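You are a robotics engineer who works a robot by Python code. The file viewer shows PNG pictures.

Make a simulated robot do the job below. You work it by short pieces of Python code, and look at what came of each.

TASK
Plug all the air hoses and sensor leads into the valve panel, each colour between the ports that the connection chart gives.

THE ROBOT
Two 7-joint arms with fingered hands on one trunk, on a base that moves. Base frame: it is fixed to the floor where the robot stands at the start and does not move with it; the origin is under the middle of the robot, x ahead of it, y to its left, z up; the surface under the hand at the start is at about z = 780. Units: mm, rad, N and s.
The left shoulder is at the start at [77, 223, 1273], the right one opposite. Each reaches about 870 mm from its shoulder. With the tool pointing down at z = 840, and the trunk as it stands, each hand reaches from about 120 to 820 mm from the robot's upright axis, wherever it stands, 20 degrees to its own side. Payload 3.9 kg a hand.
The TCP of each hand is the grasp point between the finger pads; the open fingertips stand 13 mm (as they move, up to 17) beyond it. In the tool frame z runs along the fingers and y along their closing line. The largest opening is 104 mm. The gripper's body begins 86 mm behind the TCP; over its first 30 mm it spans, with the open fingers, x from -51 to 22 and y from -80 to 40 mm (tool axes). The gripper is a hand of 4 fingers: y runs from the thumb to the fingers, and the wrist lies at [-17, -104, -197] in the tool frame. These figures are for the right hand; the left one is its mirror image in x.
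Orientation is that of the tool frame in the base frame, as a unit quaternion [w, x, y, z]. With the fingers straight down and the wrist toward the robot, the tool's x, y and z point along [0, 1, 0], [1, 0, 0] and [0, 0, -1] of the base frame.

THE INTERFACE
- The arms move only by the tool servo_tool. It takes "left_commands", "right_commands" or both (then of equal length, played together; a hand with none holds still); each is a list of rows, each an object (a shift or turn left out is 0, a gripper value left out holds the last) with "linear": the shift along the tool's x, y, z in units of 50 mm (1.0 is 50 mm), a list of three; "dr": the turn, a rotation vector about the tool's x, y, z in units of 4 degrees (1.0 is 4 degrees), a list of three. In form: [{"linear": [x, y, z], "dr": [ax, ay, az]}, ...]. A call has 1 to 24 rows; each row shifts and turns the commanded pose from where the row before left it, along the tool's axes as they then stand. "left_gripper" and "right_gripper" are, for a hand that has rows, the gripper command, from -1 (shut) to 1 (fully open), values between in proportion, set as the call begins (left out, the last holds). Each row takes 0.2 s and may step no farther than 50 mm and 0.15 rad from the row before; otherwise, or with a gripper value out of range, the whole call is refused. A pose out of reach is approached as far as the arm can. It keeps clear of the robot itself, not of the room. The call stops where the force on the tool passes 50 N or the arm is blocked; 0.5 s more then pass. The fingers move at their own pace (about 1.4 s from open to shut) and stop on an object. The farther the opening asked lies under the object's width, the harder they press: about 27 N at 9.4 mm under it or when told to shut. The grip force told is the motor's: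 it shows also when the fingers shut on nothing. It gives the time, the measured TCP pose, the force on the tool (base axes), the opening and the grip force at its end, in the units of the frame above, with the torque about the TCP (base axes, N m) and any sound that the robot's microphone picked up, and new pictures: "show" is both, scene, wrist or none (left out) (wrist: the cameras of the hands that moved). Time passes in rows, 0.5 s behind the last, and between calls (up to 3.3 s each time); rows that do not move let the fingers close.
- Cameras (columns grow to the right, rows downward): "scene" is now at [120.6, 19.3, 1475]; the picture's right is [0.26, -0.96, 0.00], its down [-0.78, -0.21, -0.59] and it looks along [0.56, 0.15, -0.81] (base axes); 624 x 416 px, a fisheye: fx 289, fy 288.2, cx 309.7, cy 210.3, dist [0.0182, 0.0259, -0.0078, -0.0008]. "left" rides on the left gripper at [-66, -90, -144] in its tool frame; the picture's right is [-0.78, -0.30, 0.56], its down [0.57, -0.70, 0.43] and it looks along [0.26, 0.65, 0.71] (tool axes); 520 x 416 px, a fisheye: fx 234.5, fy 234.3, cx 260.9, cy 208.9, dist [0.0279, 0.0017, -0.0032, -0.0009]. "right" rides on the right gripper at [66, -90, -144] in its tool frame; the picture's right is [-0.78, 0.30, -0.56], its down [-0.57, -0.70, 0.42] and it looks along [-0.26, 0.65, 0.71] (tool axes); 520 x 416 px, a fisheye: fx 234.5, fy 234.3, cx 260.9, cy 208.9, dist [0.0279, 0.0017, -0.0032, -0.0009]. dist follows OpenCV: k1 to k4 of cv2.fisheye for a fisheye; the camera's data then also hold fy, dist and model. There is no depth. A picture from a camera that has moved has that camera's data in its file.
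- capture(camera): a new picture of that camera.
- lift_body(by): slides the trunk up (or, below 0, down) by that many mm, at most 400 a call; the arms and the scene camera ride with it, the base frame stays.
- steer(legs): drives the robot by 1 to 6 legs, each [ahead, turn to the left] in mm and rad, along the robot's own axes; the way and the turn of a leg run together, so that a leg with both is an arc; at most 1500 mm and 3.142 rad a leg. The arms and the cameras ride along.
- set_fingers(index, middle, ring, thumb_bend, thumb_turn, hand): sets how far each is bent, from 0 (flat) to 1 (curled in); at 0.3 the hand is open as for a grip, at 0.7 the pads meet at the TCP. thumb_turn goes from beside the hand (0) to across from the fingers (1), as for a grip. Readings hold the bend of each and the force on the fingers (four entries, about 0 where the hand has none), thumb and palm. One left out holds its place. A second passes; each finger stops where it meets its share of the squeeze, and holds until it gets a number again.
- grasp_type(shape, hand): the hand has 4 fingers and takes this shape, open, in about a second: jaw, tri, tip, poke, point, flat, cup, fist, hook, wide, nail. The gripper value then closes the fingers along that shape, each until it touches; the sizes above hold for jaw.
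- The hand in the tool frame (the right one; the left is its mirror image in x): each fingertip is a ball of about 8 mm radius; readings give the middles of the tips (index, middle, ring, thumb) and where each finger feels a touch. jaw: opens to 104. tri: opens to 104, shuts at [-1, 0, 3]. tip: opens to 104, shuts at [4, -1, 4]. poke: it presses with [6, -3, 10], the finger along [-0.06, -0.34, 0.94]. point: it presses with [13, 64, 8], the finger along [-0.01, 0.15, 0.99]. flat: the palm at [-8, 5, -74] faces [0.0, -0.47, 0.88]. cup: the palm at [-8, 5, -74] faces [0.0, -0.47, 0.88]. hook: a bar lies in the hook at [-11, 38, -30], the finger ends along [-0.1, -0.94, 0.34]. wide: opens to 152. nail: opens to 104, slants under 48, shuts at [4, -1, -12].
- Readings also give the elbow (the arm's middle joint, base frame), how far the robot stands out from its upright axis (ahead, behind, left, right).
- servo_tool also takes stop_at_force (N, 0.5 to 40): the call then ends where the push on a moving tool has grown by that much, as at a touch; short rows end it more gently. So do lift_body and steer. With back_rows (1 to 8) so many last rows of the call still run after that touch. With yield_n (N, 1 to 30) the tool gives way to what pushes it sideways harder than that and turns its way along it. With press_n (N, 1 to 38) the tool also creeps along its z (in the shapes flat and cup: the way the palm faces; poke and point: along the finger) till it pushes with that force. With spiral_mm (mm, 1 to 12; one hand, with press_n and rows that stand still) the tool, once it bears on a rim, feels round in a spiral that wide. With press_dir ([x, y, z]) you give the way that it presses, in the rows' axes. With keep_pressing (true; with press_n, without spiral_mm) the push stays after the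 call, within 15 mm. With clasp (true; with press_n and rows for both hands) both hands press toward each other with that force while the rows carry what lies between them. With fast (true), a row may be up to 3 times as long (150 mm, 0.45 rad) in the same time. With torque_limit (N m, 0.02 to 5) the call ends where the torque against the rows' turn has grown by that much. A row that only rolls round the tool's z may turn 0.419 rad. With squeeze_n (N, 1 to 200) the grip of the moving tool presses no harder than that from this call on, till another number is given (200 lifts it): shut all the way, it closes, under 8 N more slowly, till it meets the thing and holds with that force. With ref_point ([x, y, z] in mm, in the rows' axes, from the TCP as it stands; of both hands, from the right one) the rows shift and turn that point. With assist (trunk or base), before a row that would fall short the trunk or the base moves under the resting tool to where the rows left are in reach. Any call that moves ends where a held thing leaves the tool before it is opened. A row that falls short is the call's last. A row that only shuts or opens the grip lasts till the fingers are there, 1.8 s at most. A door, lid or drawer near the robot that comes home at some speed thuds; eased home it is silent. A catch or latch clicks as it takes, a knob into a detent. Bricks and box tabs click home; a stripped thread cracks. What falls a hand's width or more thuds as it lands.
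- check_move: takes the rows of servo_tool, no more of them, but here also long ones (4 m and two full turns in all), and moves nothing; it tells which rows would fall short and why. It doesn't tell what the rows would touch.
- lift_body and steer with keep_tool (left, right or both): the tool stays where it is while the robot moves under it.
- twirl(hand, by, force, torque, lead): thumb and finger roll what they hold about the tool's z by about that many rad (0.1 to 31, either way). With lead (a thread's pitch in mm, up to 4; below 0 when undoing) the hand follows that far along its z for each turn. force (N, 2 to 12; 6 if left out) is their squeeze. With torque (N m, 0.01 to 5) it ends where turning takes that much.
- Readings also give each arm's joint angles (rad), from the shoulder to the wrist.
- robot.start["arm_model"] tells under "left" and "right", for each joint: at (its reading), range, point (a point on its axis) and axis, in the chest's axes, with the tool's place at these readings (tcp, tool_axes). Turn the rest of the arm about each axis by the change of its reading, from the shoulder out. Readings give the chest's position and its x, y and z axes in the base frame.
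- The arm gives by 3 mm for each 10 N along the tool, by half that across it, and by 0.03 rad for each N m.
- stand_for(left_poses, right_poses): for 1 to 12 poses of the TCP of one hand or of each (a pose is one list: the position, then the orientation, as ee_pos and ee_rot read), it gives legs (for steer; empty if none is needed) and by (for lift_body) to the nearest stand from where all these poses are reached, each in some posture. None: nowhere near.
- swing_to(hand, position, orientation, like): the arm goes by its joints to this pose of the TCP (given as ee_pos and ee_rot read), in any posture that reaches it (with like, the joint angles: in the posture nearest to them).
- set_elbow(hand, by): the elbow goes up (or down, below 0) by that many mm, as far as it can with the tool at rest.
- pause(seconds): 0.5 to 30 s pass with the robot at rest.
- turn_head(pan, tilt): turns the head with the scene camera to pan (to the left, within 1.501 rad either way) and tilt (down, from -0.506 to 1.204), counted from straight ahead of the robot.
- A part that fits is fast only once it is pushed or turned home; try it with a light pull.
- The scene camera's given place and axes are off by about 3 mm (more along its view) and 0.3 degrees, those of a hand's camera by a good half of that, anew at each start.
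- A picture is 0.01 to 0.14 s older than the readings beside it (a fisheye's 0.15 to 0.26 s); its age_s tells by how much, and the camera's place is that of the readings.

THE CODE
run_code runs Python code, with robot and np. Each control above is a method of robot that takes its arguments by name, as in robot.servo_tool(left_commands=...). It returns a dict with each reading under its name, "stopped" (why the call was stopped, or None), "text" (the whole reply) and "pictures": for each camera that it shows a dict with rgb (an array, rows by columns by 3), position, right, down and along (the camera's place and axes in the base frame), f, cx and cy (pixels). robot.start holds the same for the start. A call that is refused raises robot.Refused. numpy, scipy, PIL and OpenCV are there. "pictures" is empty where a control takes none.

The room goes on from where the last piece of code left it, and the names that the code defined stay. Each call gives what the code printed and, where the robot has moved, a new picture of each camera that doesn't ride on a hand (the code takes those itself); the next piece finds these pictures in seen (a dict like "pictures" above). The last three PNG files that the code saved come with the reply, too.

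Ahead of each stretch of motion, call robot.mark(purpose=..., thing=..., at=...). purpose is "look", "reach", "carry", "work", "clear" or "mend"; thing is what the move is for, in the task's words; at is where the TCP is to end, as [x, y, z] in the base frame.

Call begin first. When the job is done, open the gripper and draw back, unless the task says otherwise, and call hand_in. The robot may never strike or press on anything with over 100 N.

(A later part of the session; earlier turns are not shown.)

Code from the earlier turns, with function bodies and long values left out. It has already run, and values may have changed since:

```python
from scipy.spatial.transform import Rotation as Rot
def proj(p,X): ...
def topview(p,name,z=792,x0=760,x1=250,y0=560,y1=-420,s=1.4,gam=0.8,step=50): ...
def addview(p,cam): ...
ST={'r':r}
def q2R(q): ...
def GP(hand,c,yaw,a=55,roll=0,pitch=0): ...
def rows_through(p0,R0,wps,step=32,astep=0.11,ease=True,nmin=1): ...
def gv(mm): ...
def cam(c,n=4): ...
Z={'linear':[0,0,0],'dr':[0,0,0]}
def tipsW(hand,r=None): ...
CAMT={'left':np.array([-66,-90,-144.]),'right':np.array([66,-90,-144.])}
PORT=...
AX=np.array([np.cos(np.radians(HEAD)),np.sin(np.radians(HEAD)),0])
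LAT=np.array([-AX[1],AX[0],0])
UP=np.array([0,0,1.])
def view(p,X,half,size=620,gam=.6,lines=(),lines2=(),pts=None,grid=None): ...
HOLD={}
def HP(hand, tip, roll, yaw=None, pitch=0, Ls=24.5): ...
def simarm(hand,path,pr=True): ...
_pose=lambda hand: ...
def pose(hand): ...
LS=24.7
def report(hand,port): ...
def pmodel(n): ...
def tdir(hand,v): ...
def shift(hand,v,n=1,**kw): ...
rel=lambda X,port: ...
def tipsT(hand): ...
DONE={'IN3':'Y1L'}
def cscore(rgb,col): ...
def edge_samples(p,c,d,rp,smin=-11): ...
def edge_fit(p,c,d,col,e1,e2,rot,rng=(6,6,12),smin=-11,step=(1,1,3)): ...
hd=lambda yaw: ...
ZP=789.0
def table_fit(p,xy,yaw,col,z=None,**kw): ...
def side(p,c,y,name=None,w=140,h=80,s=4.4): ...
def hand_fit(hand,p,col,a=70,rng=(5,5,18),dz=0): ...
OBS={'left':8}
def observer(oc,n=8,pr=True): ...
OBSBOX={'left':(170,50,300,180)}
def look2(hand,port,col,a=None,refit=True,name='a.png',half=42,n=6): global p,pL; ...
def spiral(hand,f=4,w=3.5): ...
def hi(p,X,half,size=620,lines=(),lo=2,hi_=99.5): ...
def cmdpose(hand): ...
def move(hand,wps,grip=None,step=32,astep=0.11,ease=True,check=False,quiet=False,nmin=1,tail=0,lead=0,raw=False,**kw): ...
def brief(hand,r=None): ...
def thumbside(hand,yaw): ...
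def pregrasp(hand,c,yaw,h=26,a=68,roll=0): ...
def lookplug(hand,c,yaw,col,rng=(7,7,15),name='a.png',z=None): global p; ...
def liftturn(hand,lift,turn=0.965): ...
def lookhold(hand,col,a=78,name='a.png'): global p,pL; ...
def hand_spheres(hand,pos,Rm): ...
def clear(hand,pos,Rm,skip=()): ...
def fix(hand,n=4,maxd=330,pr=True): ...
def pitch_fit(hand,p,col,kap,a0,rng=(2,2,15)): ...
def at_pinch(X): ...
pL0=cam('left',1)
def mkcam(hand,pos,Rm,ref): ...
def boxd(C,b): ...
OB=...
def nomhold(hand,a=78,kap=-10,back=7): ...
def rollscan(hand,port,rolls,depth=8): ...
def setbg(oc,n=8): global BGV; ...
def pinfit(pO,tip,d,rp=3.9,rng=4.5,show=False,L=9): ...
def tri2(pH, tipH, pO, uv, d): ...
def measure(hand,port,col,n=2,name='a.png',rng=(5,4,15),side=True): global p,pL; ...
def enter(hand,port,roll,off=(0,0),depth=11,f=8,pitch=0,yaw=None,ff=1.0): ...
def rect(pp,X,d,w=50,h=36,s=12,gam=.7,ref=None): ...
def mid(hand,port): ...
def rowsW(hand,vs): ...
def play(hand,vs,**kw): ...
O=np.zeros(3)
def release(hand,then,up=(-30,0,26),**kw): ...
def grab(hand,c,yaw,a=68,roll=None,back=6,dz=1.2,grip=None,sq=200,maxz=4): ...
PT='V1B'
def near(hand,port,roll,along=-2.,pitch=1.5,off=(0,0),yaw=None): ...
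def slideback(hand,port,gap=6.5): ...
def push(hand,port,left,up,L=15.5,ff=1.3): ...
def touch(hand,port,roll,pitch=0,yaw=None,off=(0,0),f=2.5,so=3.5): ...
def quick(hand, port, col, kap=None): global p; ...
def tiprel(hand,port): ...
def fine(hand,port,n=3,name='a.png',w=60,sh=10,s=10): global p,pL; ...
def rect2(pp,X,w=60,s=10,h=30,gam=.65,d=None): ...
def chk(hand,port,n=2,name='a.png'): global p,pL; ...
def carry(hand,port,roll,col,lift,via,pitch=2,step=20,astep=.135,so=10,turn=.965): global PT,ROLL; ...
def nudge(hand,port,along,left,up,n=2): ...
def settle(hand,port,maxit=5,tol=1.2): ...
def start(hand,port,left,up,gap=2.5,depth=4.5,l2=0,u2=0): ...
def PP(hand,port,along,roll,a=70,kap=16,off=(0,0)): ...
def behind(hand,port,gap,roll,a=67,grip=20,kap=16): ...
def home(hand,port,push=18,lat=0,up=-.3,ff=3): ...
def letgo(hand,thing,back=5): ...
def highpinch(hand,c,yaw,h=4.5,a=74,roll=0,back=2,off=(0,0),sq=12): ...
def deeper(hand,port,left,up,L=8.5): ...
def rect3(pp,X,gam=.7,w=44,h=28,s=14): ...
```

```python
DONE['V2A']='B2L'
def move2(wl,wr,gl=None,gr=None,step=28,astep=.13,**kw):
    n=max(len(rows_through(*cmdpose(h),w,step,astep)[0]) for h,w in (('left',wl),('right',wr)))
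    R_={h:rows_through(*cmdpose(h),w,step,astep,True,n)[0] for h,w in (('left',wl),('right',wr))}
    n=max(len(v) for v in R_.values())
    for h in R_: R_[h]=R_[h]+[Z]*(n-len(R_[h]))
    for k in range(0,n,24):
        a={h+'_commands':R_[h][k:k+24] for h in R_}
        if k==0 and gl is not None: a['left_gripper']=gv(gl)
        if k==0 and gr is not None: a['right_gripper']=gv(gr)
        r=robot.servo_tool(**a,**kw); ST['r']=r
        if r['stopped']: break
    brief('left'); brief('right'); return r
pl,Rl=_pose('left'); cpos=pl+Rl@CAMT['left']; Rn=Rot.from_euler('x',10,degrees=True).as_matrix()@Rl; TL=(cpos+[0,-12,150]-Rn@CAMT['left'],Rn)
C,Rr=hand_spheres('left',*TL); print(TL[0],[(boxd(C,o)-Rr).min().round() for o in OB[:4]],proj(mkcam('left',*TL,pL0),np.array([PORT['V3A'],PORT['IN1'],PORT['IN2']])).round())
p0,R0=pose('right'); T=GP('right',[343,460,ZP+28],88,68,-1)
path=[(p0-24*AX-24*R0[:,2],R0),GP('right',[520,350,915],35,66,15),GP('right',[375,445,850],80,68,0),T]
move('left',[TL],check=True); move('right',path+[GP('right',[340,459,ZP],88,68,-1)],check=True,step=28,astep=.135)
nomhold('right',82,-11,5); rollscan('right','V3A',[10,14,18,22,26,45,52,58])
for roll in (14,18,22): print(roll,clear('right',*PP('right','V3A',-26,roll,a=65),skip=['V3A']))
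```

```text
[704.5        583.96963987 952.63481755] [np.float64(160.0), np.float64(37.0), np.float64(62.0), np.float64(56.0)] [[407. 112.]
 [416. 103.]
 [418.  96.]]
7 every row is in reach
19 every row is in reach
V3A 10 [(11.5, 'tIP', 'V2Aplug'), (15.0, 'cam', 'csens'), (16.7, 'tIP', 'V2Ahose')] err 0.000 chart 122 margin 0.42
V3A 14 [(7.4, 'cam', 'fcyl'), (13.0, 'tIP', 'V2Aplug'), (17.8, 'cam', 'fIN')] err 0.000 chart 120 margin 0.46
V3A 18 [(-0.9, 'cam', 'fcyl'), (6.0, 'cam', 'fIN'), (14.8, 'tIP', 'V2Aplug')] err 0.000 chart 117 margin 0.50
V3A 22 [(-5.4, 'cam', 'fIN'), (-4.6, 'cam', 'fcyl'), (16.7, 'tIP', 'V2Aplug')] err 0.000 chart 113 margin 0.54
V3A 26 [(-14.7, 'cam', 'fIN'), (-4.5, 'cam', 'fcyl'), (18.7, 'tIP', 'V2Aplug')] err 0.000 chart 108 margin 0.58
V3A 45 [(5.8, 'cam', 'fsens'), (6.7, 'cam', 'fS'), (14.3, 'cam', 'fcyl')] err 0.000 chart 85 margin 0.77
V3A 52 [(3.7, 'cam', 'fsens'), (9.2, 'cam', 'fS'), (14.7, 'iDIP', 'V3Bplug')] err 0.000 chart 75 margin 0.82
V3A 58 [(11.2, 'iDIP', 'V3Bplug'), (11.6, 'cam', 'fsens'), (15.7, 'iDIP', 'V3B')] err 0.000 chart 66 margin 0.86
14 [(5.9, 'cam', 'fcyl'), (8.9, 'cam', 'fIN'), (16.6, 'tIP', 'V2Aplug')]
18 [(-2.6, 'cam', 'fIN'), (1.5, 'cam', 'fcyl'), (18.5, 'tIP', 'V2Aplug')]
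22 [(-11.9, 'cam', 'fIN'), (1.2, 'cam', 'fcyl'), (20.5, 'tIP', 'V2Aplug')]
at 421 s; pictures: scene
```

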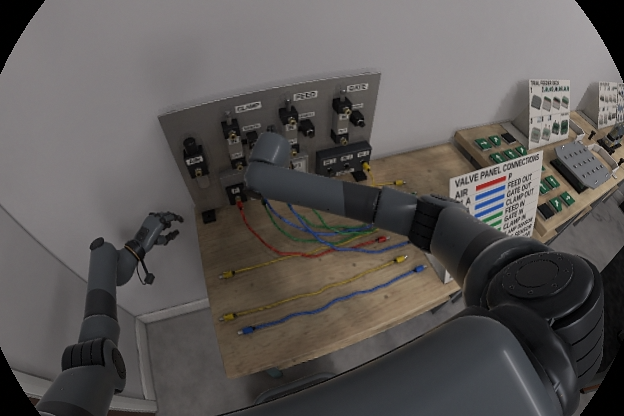

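```python
p0,R0=letgo('right','blue hose plug in V2A')
robot.mark(purpose='reach',thing='third blue hose plug',at=T[0].round().tolist())
r=move2([TL],path,step=30,astep=.135)
c,yaw=lookplug('right',np.array([346,464,ZP]),90,'B')
pL=cam('left',12); view(pL,PORT['V3A'],60,size=720,lines2=sum([pmodel(n)[:1] for n in ('V3A','IN1','IN2','fOUT','gOUT','cOUT')],[]),gam=.7).save('b.png')
```

```text
t 423.1 pinch [655.8, 263.1, 894.6] F [0.7, 0.3, 0.9] tips [8.8, 19.7, -11.7] [1.1, -22.2, -13.0] ff [0.1, 0.1, 0.1, 0.0, 0.0, 0.0] q [0.72, 0.55, -0.91, 1.49, 0.59, -1.63, 2.92] elb [304.0, 92.0, 1097.0]
t 426.9 pinch [692.5, 586.5, 959.2] F [-0.7, 0.6, -0.1] tips [-9.6, 20.7, 4.3] [0.2, -22.9, 3.1] ff [0.1, 0.1, 0.1, 0.0, 0.0, 0.0] q [0.34, 0.46, -0.14, 1.54, 1.4, -0.75, -1.0] elb [216.0, 760.0, 1034.0]
t 426.9 pinch [344.4, 457.1, 815.9] F [-0.9, 0.0, -0.4] tips [8.8, 19.7, -11.7] [1.1, -22.2, -13.0] ff [0.0, 0.0, 0.0, 0.0, 0.0, 0.0] q [0.6, 0.66, -1.78, 2.05, -0.26, -1.33, 2.38] elb [253.0, 58.0, 1074.0]
true-reading [ 0.6 -0.2 -0.2] [-0.07  0.06  0.04]
plug [346.8 463.4 789. ] yaw 87.2 score 33.6 [-0.6 -0.8 -2.8]
at 427 s; pictures: scene, a.png, b.png
```

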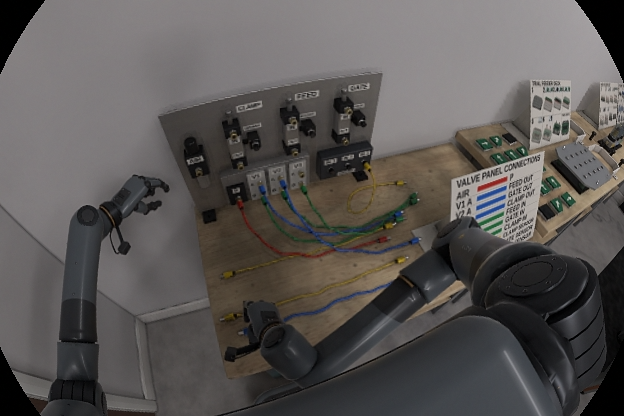

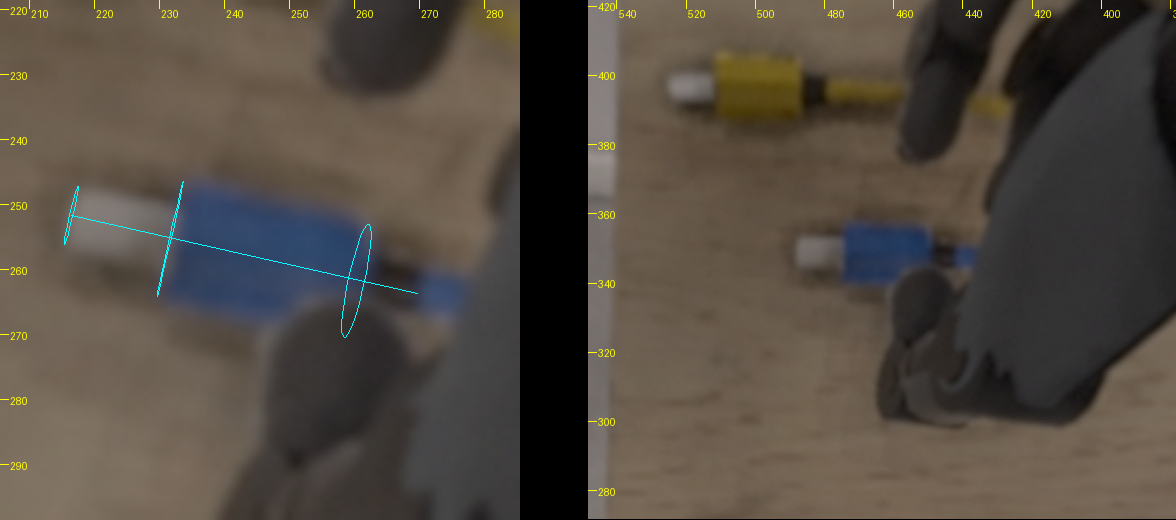

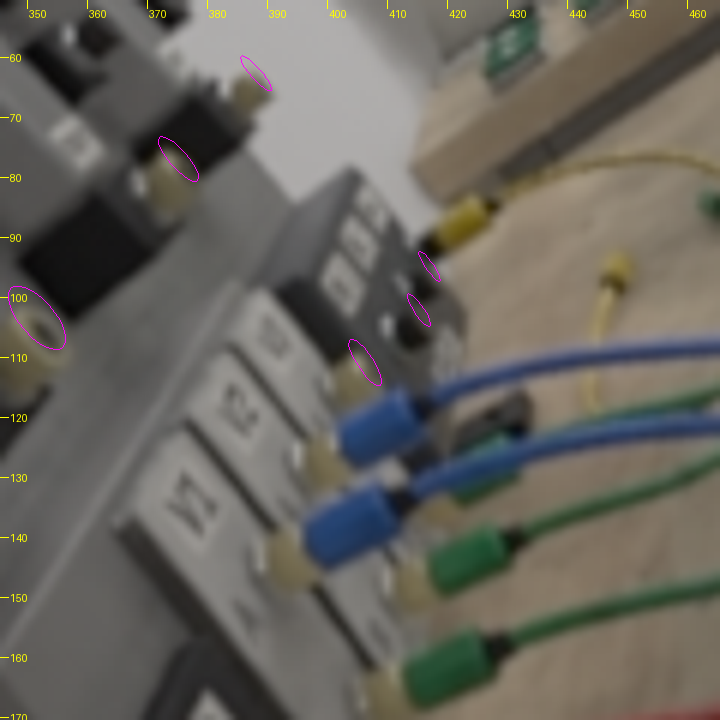

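```python
q=dict(pL); q['cx']+=.1; q['cy']+=1.8; OBS['left']=addview(q,'left'); OBSBOX['left']=(345,100,394,160); setbg('left',6)
via=[(-200,150,10,62,8),(-70,20,16,20,34)]
nomhold('right',82,-13,5)
path=[HP('right',PORT['V3A']+np.array(v[:3],float),v[4],yaw=v[3],Ls=LS) for v in via]+[HP('right',PORT['V3A']-9*AX,45,Ls=LS)]
_,pp=rows_through(*pose('right'),path); print([clear('right',*t,skip=['V3A'])[0] for t in pp[-7:]]); simarm('right',pp)
ok=grab('right',c-[3,0,0],87,back=5.5)
if ok: carry('right','V3A',45,'B',(0,-4,24),via,pitch=0,so=9,turn=.96,step=32)
```

```text
observer shift [ 0. -0.]
[(50.2, 'iDIP', 'V3Bhose'), (45.8, 'iDIP', 'V3Bhose'), (41.5, 'iDIP', 'V3Bhose'), (31.9, 'cam', 'fIN'), (25.5, 'iDIP', 'V3Bplug'), (18.2, 'cam', 'fS'), (14.1, 'cam', 'fS')]
  sim: maxerr 0.000 minchart 98 endchart 98 margin 0.21 q [ 0.89  1.12 -1.28  1.68  1.23 -0.9   2.34] elb [ 280.  -21. 1210.] wrist [ 568.  136. 1080.]
down: tips z [np.float64(790.2), np.float64(791.1)] F [-1.1, 0.2, 0.1]
closed: w 6.7 [23.8, 0.0, 0.1, 0.0, 23.6, 0.1] [[6.2, 3.5, -12.1], None, None, [-0.2, -9.7, -13.1]]
t 433.7 pinch [343.1, 457.2, 812.9] F [-0.3, -0.34, -0.24] tips [7.5, 8.1, -11.1] [17.8, -15.1, -14.5] ff [22.4, 0.0, 0.0, 0.0, 22.1, 0.1] q [0.59, 0.65, -1.78, 2.04, -0.26, -1.34, 2.38] elb [250.0, 60.0, 1073.0]
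   > right_touch: [[9.6, 3.7, -11.7], -, -, [13.7, -10.4, -12.5]]
t 437.9 pinch [638.5, 196.8, 888.0] F [0.0, 0.0, -0.8] tips [7.9, 7.5, -12.5] [19.4, -14.2, -14.4] ff [22.8, 0.0, 0.0, 0.1, 22.5, 0.0] q [0.88, 1.11, -1.27, 1.68, 1.23, -0.9, 2.33] elb [281.0, -22.0, 1209.0]
   > right_touch: [[9.9, 4.1, -12.1], -, -, [16.2, -10.2, -14.0]]
   err [-0.2 -1.4 -2. ] [0.1 0.  0.1]
true-reading [ 0.6  0.7 -0. ] [ 0.09 -0.14  0.1 ]
tip rel. mouth: along -8.6 left -0.6 up -2.0 | yaw 0.2 pitch 0.1
pic up = left 0.98 up 0.20
pic up = left -0.23 up 0.97
F [0.0, 0.0, -0.8] mid [-34.2  -2.2  -1.2]
at 438 s; pictures: scene, a.png
```

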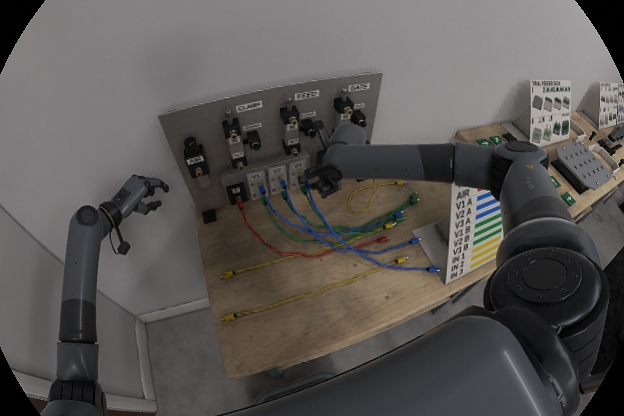

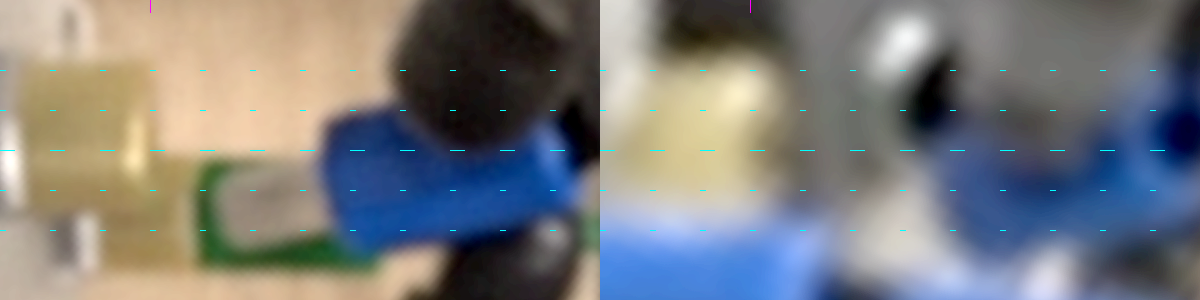

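```python
r=robot.set_fingers(thumb_turn=0.982,hand='right'); ST['r']=r; brief('right'); cam('right',1); fine('right',PT,n=3)
```

```text
t 438.8 pinch [638.4, 196.7, 887.9] F [0.04, 0.03, -0.45] tips [7.7, 8.5, -10.9] [13.3, -14.7, -13.5] ff [29.9, 0.0, 0.0, 0.1, 28.9, 0.0] q [0.88, 1.11, -1.27, 1.68, 1.23, -0.9, 2.33] elb [281.0, -22.0, 1209.0]
   > right_touch: [[9.4, 4.9, -10.9], -, -, [10.6, -10.1, -13.9]]
true-reading [-0.4  0.2 -1. ] [-0.01 -0.07  0.17]
tip rel. mouth: along -9.6 left -1.2 up -3.0 | yaw 0.3 pitch 0.1
pic up = left 0.98 up 0.21
pic up = left -0.23 up 0.97
F [0.1, 0.1, -0.3] mid [-37.1  -1.7  -3.1]
at 439 s; pictures: scene, a.png
```

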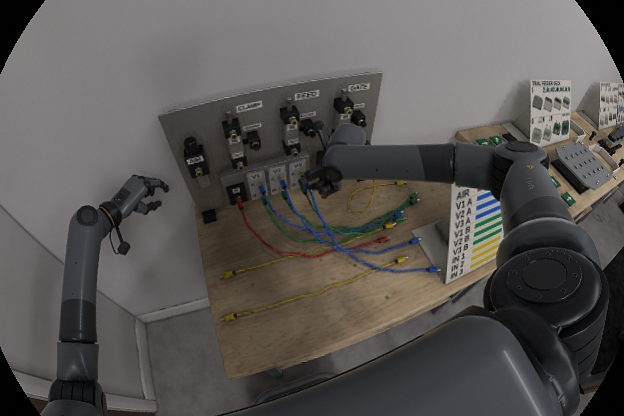

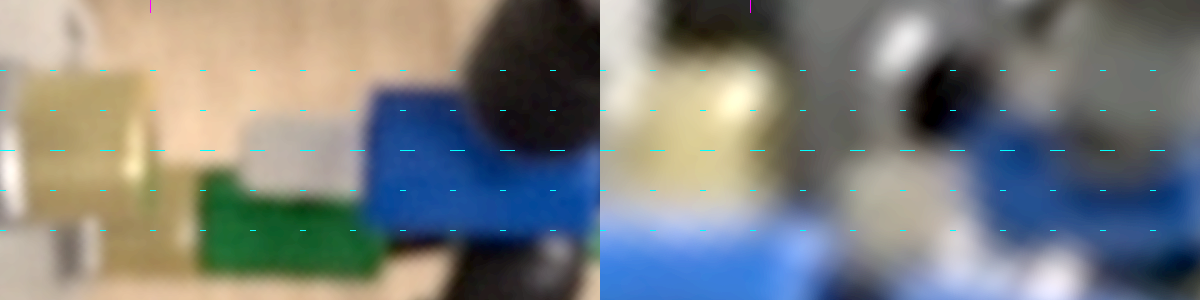

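```python
nudge('right',PT,6.3,0,5.7,n=3)
```

```text
t 439.7 pinch [644.8, 196.3, 895.3] F [-0.5, 0.0, 0.7] tips [7.7, 8.5, -10.9] [13.3, -14.7, -13.5] ff [29.7, 0.0, 0.0, 0.0, 28.6, 0.1] q [0.9, 1.11, -1.26, 1.66, 1.25, -0.91, 2.32] elb [281.0, -20.0, 1213.0]
   > right_touch: [[8.7, 4.5, -10.6], -, -, [11.5, -9.9, -13.4]]
true-reading [-0.6  0.2 -2.5] [-0.07  0.07  0.23]
tip rel. mouth: along -3.4 left -1.4 up 2.8 | yaw 0.4 pitch -0.1
pic up = left 0.98 up 0.20
pic up = left -0.23 up 0.97
F [-0.5, 0.0, 0.7] mid [-30.7  -1.9   4.3]
at 440 s; pictures: scene, a.png
```

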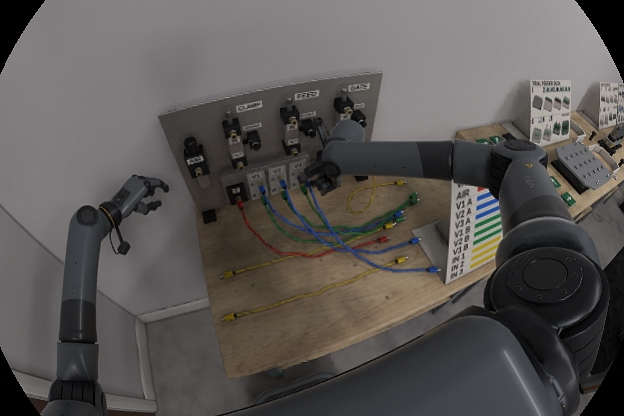

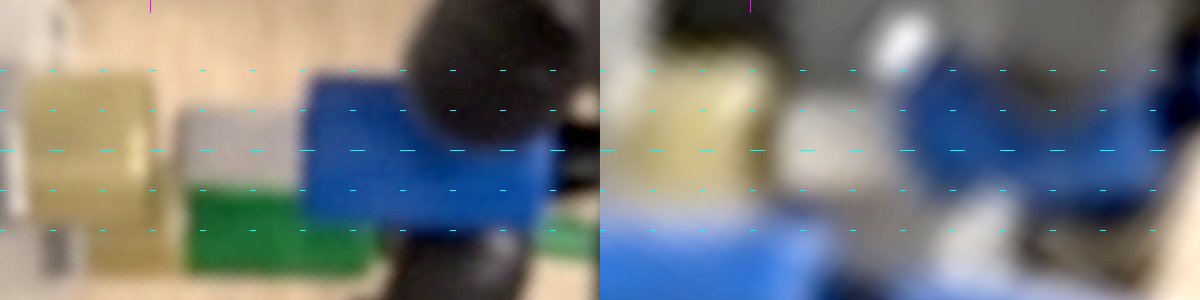

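```python
start('right',PT,-.2,.3,gap=2.8,depth=6.5,u2=-1)
```

```text
t 441.0 pinch [651.7, 196.2, 895.0] F [-4.2, -0.6, 0.1] tips [7.7, 8.5, -10.9] [13.3, -14.7, -13.5] ff [30.3, 0.0, 0.0, 0.0, 28.7, 0.0] q [0.91, 1.09, -1.26, 1.62, 1.26, -0.92, 2.3] elb [288.0, -14.0, 1207.0]
   > right_touch: [[8.5, 4.8, -11.2], -, -, [10.8, -10.3, -13.0]]
true-reading [-1.5  0.1 -1.4] [ 0.03 -0.06  0.16]
tip rel. mouth: along 2.6 left -1.6 up 3.7 | yaw 0.2 pitch -0.0
pic up = left 0.98 up 0.20
pic up = left -0.23 up 0.97
F [-4.2, -0.6, 0.1] mid [-23.8  -1.9   4. ]
at 441 s; pictures: scene, a.png
```

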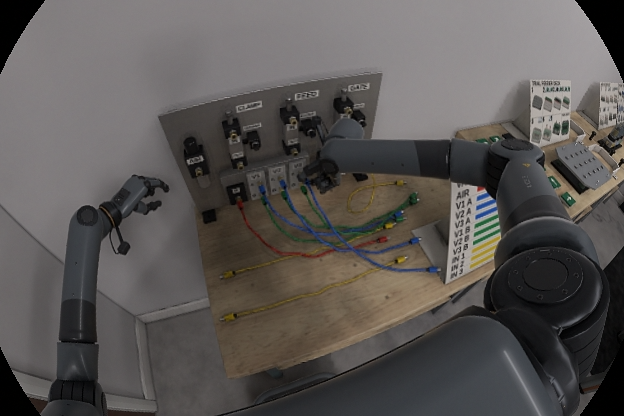

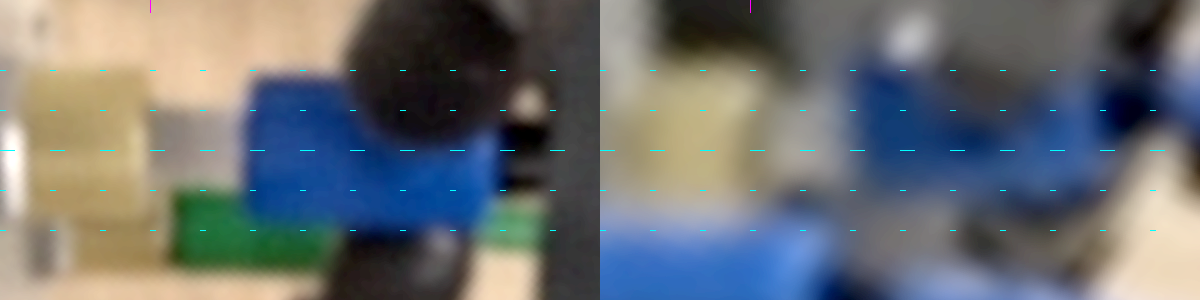

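```python
def drive(hand,port,L,left=0,up=0,pitch=0,yaw=0,ff=2.,f=26):
    # turn about the pin's tip (in the mouth), then push L
    p0,R0=cmdpose(hand); X=PORT[port]+3*AX; Q=(Rot.from_rotvec(UP*np.radians(yaw))*Rot.from_rotvec(-LAT*np.radians(pitch))).as_matrix()
    p0=pose(hand)[0]; ty=-R0[:,1]; ty-=AX*(ty@AX); ty/=np.linalg.norm(ty)
    p1=X+Q@(p0-X)+left*LAT+up*UP; R1=Q@R0
    r=move(hand,[(p1+.25*L*AX,R1),(p1+L*AX+ff*ty,R1)],step=3.2,astep=.04,ease=False,raw=True,tail=1,stop_at_force=f,quiet=True); brief(hand); chk(hand,port); return r
r=drive('right',PT,17,pitch=4.5)
```

```text
t 442.9 pinch [662.2, 196.0, 890.5] F [-20.1, -2.8, -3.0] tips [7.7, 8.5, -10.9] [10.5, -15.2, -14.1] ff [32.9, 0.1, 0.1, 0.0, 29.8, 0.0] q [0.9, 1.07, -1.29, 1.6, 1.18, -0.83, 2.34] elb [287.0, -11.0, 1204.0]
   > right_touch: [[9.6, 4.6, -10.9], -, -, [10.4, -10.2, -12.9]]
   > heard: snap
true-reading [-0.   0.5 -1. ] [ 0.05 -0.05  0.08]
mid [-14.9  -1.9  -0.2]
at 443 s; pictures: scene, a.png
```

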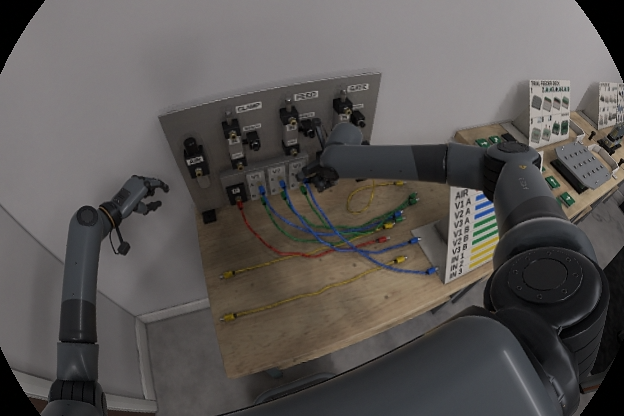

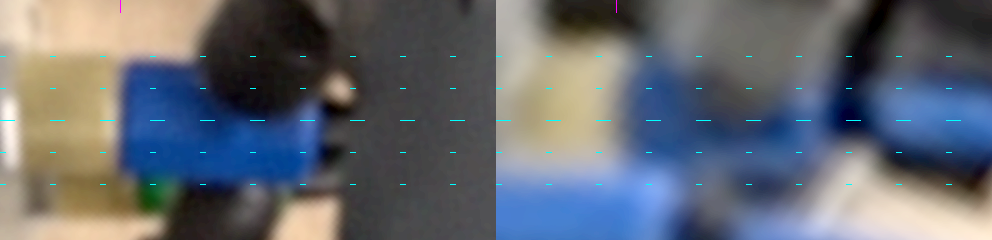

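```python
DONE['V3A']='B3L'
def letgo(hand,thing,back=5):
    p0,R0=pose(hand); robot.mark(purpose='clear',thing=thing,at=(p0-back*AX).round().tolist())
    play(hand,[-back*AX,O,O],**{hand+'_gripper':gv(26)}); return p0,R0
p0,R0=letgo('right','blue hose plug in V3A',back=7)
T=GP('right',[510,469,ZP+26],88,68,-1)
robot.mark(purpose='reach',thing='second yellow lead plug',at=T[0].round().tolist())
path=[(p0-30*AX-22*R0[:,2],R0),GP('right',[560,290,935],40,72,22),GP('right',[515,440,860],80,68,2),T]
r=move('right',path,step=30,astep=.135)
c,yaw=lookplug('right',np.array([511,474,ZP]),88,'Y')
pS=cam('scene',8); topview(pS,'b.png',z=786,x0=700,x1=300,y0=440,y1=-220,s=1.9,step=20)
```

```text
t 444.1 pinch [664.0, 198.1, 894.5] F [-1.62, -1.24, -1.21] tips [9.1, 23.1, -12.3] [3.3, -21.9, -12.9] ff [0.0, 0.0, 0.1, 0.0, 0.0, 0.0] q [0.9, 1.08, -1.28, 1.61, 1.17, -0.83, 2.34] elb [287.0, -13.0, 1206.0]
t 448.0 pinch [508.0, 469.7, 813.5] F [-0.7, 0.6, 0.2] tips [9.2, 19.8, -12.4] [1.1, -21.1, -12.5] ff [0.0, 0.0, 0.0, 0.0, 0.1, 0.0] q [0.95, 0.59, -1.76, 1.73, 0.11, -1.01, 2.38] elb [334.0, 98.0, 1132.0]
   err [-2.   0.7 -1.5] [ 0.   0.1 -0.1]
true-reading [ 0.6 -0.5  0.4] [-0.12  0.16  0.06]
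plug [510.4 473.6 789. ] yaw 87.9 score 27.3 [-0.5  0.6 -0.1]
at 448 s; pictures: scene, a.png, b.png
```

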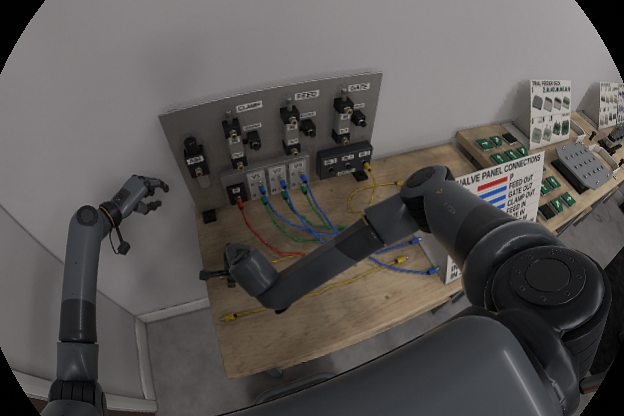

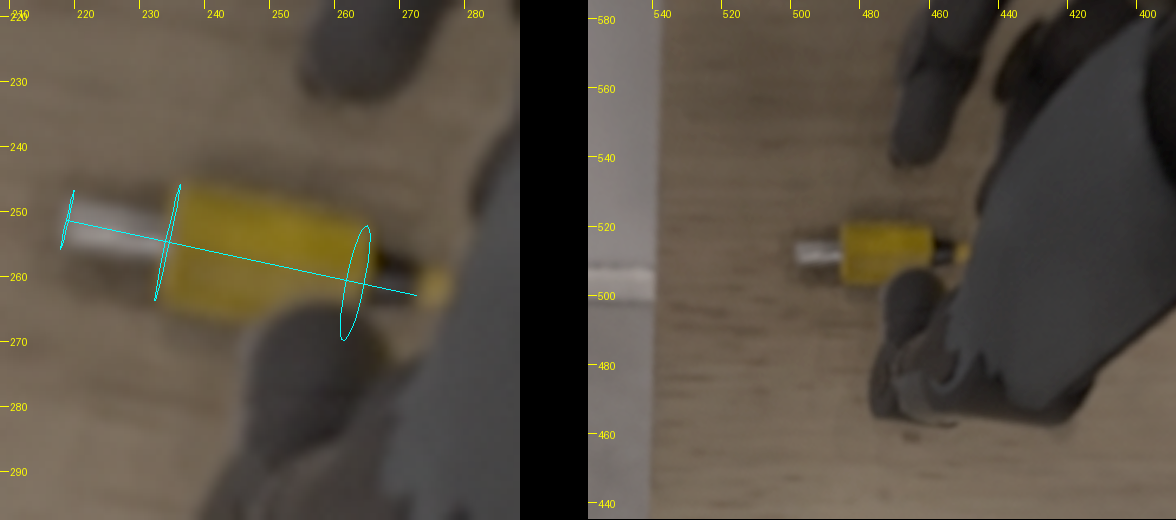

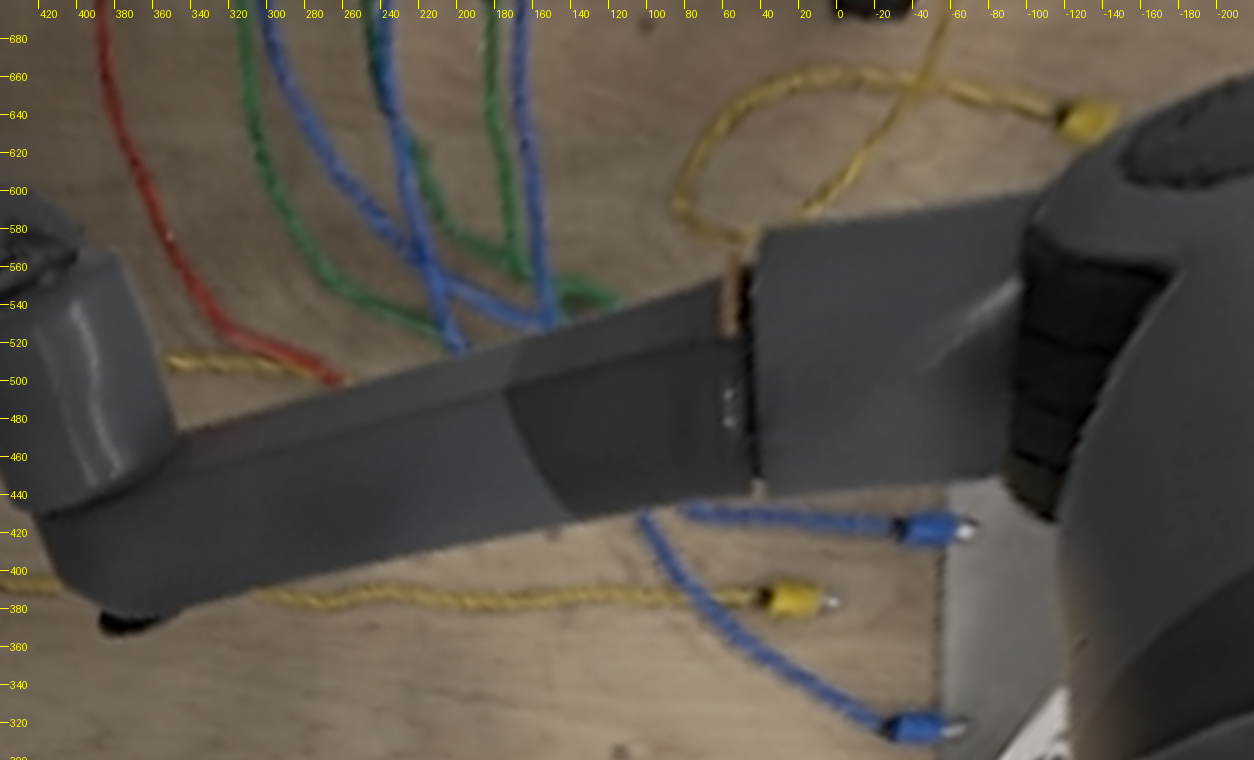

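```python
def grab2(hand,c,yaw,a=68,roll=None,back=4.5,h=1.0,grip=None):
    sg=1 if hand=='right' else -1; roll=-1*sg if roll is None else roll
    r=move(hand,[GP(hand,np.array(c)-back*hd(yaw)+[0,0,h],yaw,a,roll)],step=7,quiet=True,grip=grip,lead=2 if grip else 0,raw=True,tail=2)
    F=r.get(hand+'_mean force') or r[hand+'_force']; print('down: tips z',[round(float(t[2]),1) for t in tipsW(hand)],'F',F)
    if r['stopped']: return False
    up=[{'linear':(np.array(tdir(hand,UP))*min(F[2]*.4+.5,2.5)/50).tolist()}] if F[2]>1.2 else [Z]
    r=robot.servo_tool(**{hand+'_commands':up+[Z]*3,hand+'_gripper':-1},squeeze_n=200); ST['r']=r
    print('closed: w',r[hand+'_grip_width'],r[hand+'_finger forces'],r.get(hand+'_touch'),'F',r.get(hand+'_mean force'))
    return r[hand+'_grip_width']>4
top=GP('right',[500,535,1125],80,68,0,pitch=-15)
path=[GP('right',[508,490,830],88,68,0),GP('right',[503,520,960],85,68,0,pitch=-8),top]
move('right',path,check=True)
C,Rr=hand_spheres('right',*top); Cl,Rl_=hand_spheres('left',*_pose('left')); 
_,pp=rows_through(*pose('right'),path)
print([round(float((np.linalg.norm(hand_spheres('right',*t)[0][:,None]-Cl[None],axis=2)-Rr[:,None]-Rl_[None]).min())) for t in pp])
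nomhold('right',80,-12,4); rollscan('right','IN2',[-30,-25,-20,-15,-10,-5],depth=13)
```

```text
13 every row is in reach
[142, 130, 128, 132, 126, 112, 103, 100, 103, 113, 129, 141, 147]
IN2 -30 [(-3.4, 'cam', 'fOUT'), (-3.1, 'cam', 'fcyl'), (0.0, 'cam', 'manifold')] err 0.000 chart 123 margin 0.35
IN2 -25 [(-9.4, 'cam', 'fOUT'), (-3.9, 'cam', 'fcyl'), (3.7, 'cam', 'manifold')] err 0.000 chart 118 margin 0.40
IN2 -20 [(-4.2, 'cam', 'fOUT'), (-2.9, 'cam', 'fcyl'), (12.1, 'cam', 'manifold')] err 0.000 chart 114 margin 0.45
IN2 -15 [(2.1, 'cam', 'fcyl'), (6.6, 'cam', 'fsens'), (7.4, 'cam', 'fS')] err 0.000 chart 111 margin 0.51
IN2 -10 [(-5.6, 'cam', 'fS'), (-0.8, 'cam', 'fsens'), (8.3, 'iDIP', 'IN3plug')] err 0.000 chart 107 margin 0.54
IN2 -5 [(-12.5, 'cam', 'fS'), (-3.9, 'cam', 'fsens'), (6.8, 'iDIP', 'IN3plug')] err 0.000 chart 104 margin 0.55
at 448 s; pictures: scene
```

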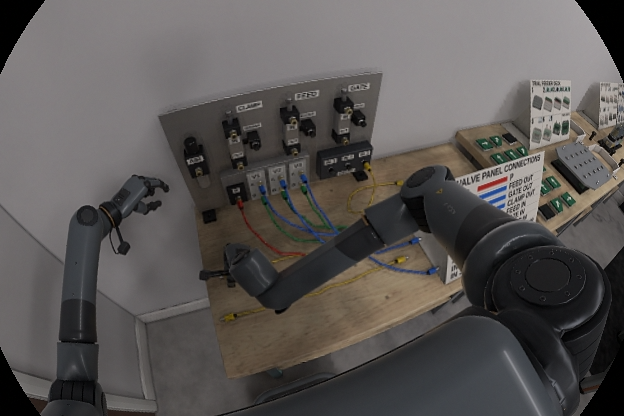

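```python
ok=grab2('right',c,yaw)
if ok:
    robot.mark(purpose='carry',thing='second yellow lead, drawn out from under the hoses',at=top[0].round().tolist())
    r=move('right',path,step=24,astep=.1)
    pS=cam('scene',4); topview(pS,'b.png',z=786,x0=700,x1=300,y0=540,y1=-220,s=1.7,step=20)
```

```text
down: tips z [791.2, 790.6] F [-0.14, -0.32, 0.0]
closed: w 7.6 [23.3, 0.0, 0.0, 0.0, 23.3, 0.1] [[6.0, 4.4, -12.0], None, None, [0.9, -9.2, -14.0]] F [0.06, 0.13, -0.06]
t 456.3 pinch [502.9, 535.5, 1125.4] F [-0.4, 0.0, -0.1] tips [8.1, 9.1, -12.1] [-0.7, -14.4, -13.8] ff [24.5, 0.0, 0.0, 0.1, 24.7, 0.0] q [1.26, 0.7, -1.29, 2.23, 0.61, -1.43, 2.41] elb [373.0, 97.0, 1237.0]
   > right_touch: [[6.2, 4.8, -11.7], -, -, [2.0, -9.0, -12.7]]
   err [2.8 0.4 0.4] [-0.3  0.1  0. ]
at 456 s; pictures: scene, b.png
```

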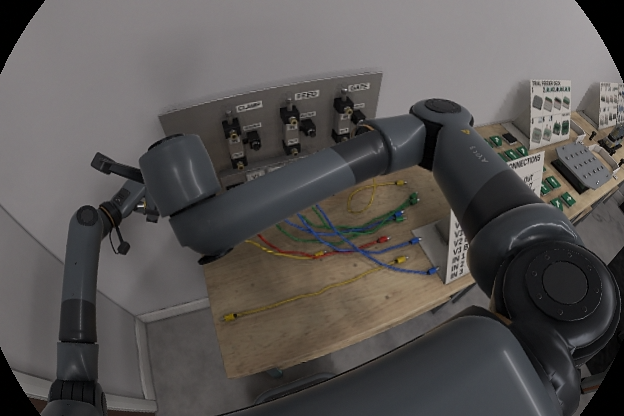

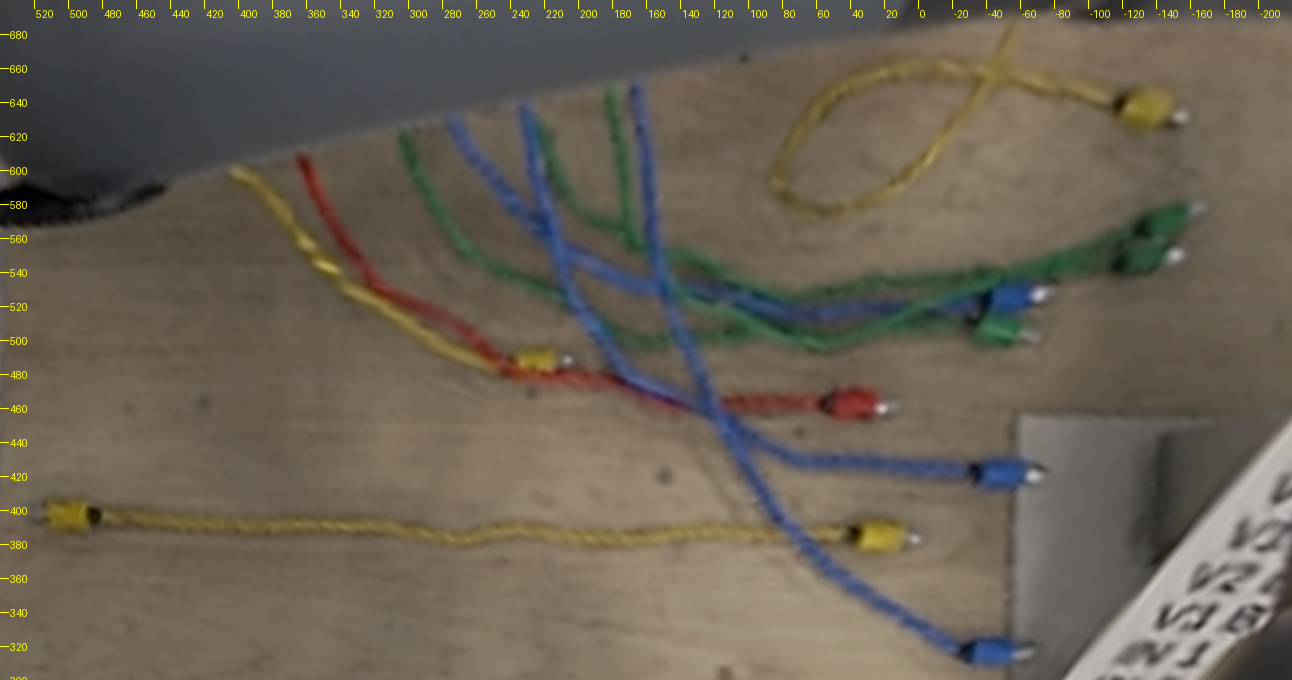

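```python
top=GP('right',[440,605,1168],80,68,0,pitch=-15)
move('right',[top],check=True)
r=move('right',[top],step=18)
pS=cam('scene',4); topview(pS,'b.png',z=786,x0=620,x1=340,y0=540,y1=0,s=1.7,step=20)
```

```text
6 every row is in reach
t 458.3 pinch [436.5, 604.9, 1168.6] F [-0.3, -0.1, 0.1] tips [8.1, 9.1, -12.1] [0.6, -15.4, -13.7] ff [25.3, 0.0, 0.0, 0.0, 25.9, 0.1] q [1.41, 0.44, -1.26, 2.21, 0.7, -1.65, 2.57] elb [395.0, 180.0, 1254.0]
   > right_touch: [[6.5, 4.9, -11.2], -, -, [2.8, -10.8, -13.4]]
   err [-3.6 -0.1  0.6] [ 0.2  0.1 -0.1]
at 459 s; pictures: scene, b.png
```

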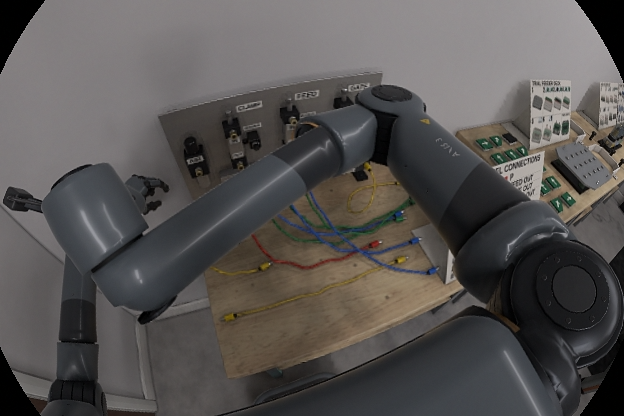

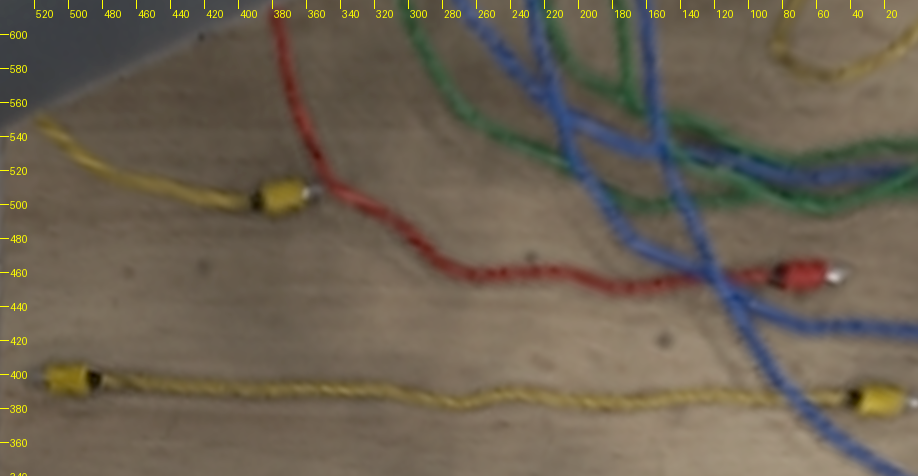

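```python
r=robot.set_fingers(thumb_turn=0.975,hand='right'); ST['r']=r; brief('right')
lookhold('right','Y',a=78,name='b.png')
PT,ROLL='IN2',-15; H=HOLD['right']; nomhold('right',77,-15,4)
via=[(-250,370,190,62,0),(-215,170,105,35,-5),(-95,25,22,8,-12)]
path=[HP('right',PORT[PT]+np.array(v[:3],float),v[4],yaw=v[3],Ls=LS) for v in via]+[HP('right',PORT[PT]-11*AX,ROLL,Ls=LS)]
_,pp=rows_through(*pose('right'),path); print([clear('right',*t,skip=[PT])[0] for t in pp[-6:]]); simarm('right',pp); rollscan('right',PT,[-18,-15,-12],depth=13)
move('right',path,check=True);
```

```text
t 459.7 pinch [436.9, 604.7, 1168.3] F [0.2, -0.24, -0.27] tips [7.9, 8.4, -11.1] [10.6, -14.9, -13.9] ff [26.4, 0.0, 0.0, 0.0, 26.0, 0.0] q [1.4, 0.44, -1.26, 2.21, 0.7, -1.65, 2.57] elb [395.0, 180.0, 1254.0]
   > right_touch: [[8.5, 5.9, -10.8], -, -, [9.2, -10.6, -13.5]]
true-reading [1.  0.5 0.4] [-0.09 -0.1   0.08]
hold c [ 13.2  -3.6 -10.6] d [0.972 0.113 0.208] a 78.0 kappa -6.6 score 25.8 [4.3 1.6 0. ] pitch 23.2
observer shift [0.12 0.2 ]
[(96.5, 'iDIP', 'IN3hose'), (67.9, 'iDIP', 'IN3hose'), (42.9, 'iDIP', 'IN3hose'), (24.7, 'iDIP', 'IN3hose'), (14.9, 'iDIP', 'IN3plug'), (10.4, 'iDIP', 'IN3plug')]
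  sim: maxerr 0.085 minchart 130 endchart 175 margin 0.03 q [ 0.3   0.18 -0.15  1.3  -0.68 -1.39  1.65] elb [ 206.  157. 1008.] wrist [ 550.  176. 1023.]
IN2 -18 [(5.2, 'cam', 'fOUT'), (10.4, 'cam', 'fcyl'), (11.6, 'iDIP', 'IN3plug')] err 0.000 chart 109 margin 0.50
IN2 -15 [(8.5, 'cam', 'fS'), (10.3, 'iDIP', 'IN3plug'), (11.0, 'iDIP', 'IN3')] err 0.000 chart 106 margin 0.50
IN2 -12 [(1.7, 'cam', 'fS'), (9.2, 'iDIP', 'IN3plug'), (10.0, 'iDIP', 'IN3')] err 0.000 chart 103 margin 0.51
17 every row is in reach
at 460 s; pictures: scene, b.png
```

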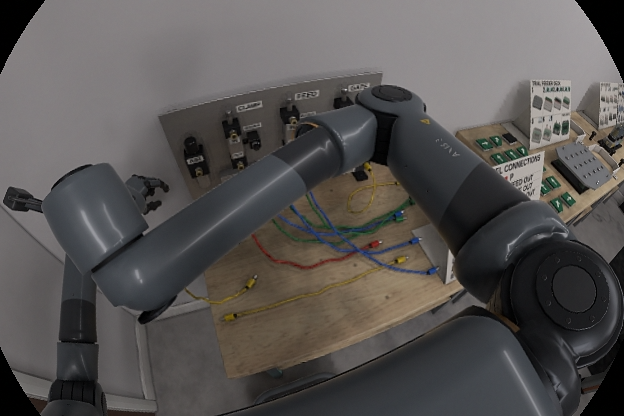

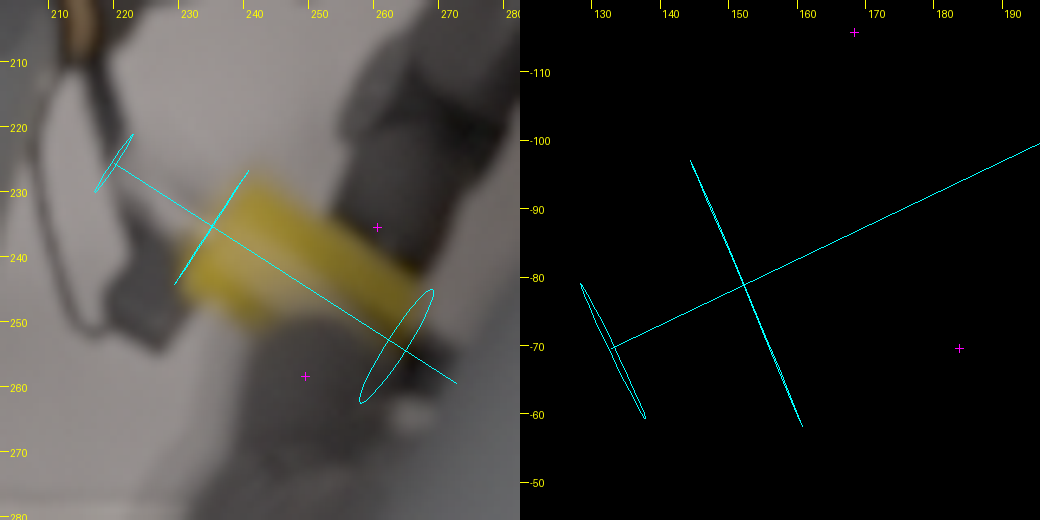

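```python
r=robot.set_fingers(thumb_turn=0.962,hand='right'); ST['r']=r; brief('right')
robot.mark(purpose='carry',thing='yellow sensor lead plug to IN2',at=path[-1][0].round().tolist())
r=move('right',path,step=34,astep=.12,tail=1); fine('right',PT,n=3)
```

```text
t 461.2 pinch [436.7, 604.8, 1168.3] F [-0.03, 0.05, -0.31] tips [7.9, 8.4, -11.1] [5.7, -15.3, -13.9] ff [26.1, 0.0, 0.1, 0.0, 26.4, 0.1] q [1.4, 0.44, -1.26, 2.21, 0.7, -1.65, 2.57] elb [395.0, 180.0, 1254.0]
   > right_touch: [[8.4, 5.6, -12.1], -, -, [7.0, -9.7, -13.6]]
t 466.7 pinch [634.1, 47.5, 874.0] F [0.03, 0.14, 0.21] tips [7.9, 8.4, -11.1] [5.7, -15.3, -13.9] ff [25.3, 0.0, 0.0, 0.0, 25.9, 0.0] q [0.3, 0.24, -0.23, 1.3, -0.61, -1.42, 1.7] elb [206.0, 145.0, 1012.0]
   > right_touch: [[7.8, 5.4, -12.0], -, -, [6.2, -9.8, -13.5]]
   err [ 0.  -0.6 -1.9] [-0.3 -0.2 -0.2]
true-reading [ 1.3 -0.6 -0. ] [ 0.22 -0.08  0.03]
tip rel. mouth: along -9.7 left -1.3 up -1.8 | yaw -0.1 pitch 0.2
pic up = left -0.67 up 0.74
pic up = left -0.20 up 0.98
F [-0.5, -0.4, 0.8] mid [-41.4  -2.1  -2.6]
at 467 s; pictures: scene, a.png
```

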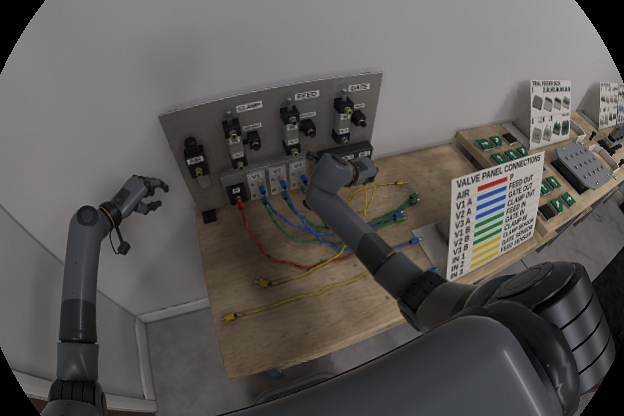

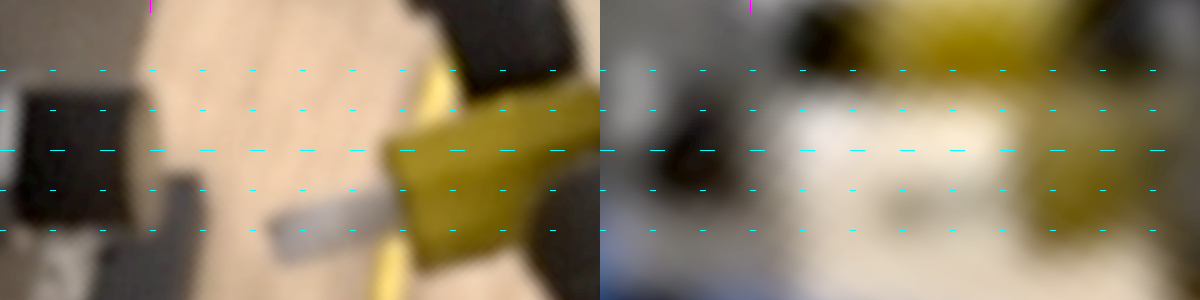

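```python
print(ST['r']['right_bend'])
r=robot.set_fingers(thumb_turn=0.945,hand='right'); ST['r']=r; brief('right'); print(r['right_bend']); cam('right',1); fine('right',PT,n=4)
```

```text
[0.75, 1.0, 1.0, 0.5, 0.98]
t 467.6 pinch [634.2, 47.3, 874.0] F [0.25, -0.19, 0.25] tips [8.1, 7.8, -11.2] [15.6, -14.4, -14.1] ff [24.9, 0.1, 0.0, 0.1, 24.8, 0.0] q [0.3, 0.24, -0.23, 1.3, -0.61, -1.42, 1.7] elb [206.0, 145.0, 1012.0]
   > right_touch: [[9.8, 4.1, -10.5], -, -, [12.6, -9.8, -13.4]]
[0.75, 1.0, 1.0, 0.5, 0.89]
true-reading [ 0.9 -0.8  0.1] [ 0.16 -0.09  0.03]
tip rel. mouth: along -9.9 left -1.6 up -1.7 | yaw -0.0 pitch 0.2
pic up = left -0.67 up 0.74
pic up = left -0.20 up 0.98
F [0.2, -0.3, 0.1] mid [-36.6  -0.9  -1.5]
at 468 s; pictures: scene, a.png
```

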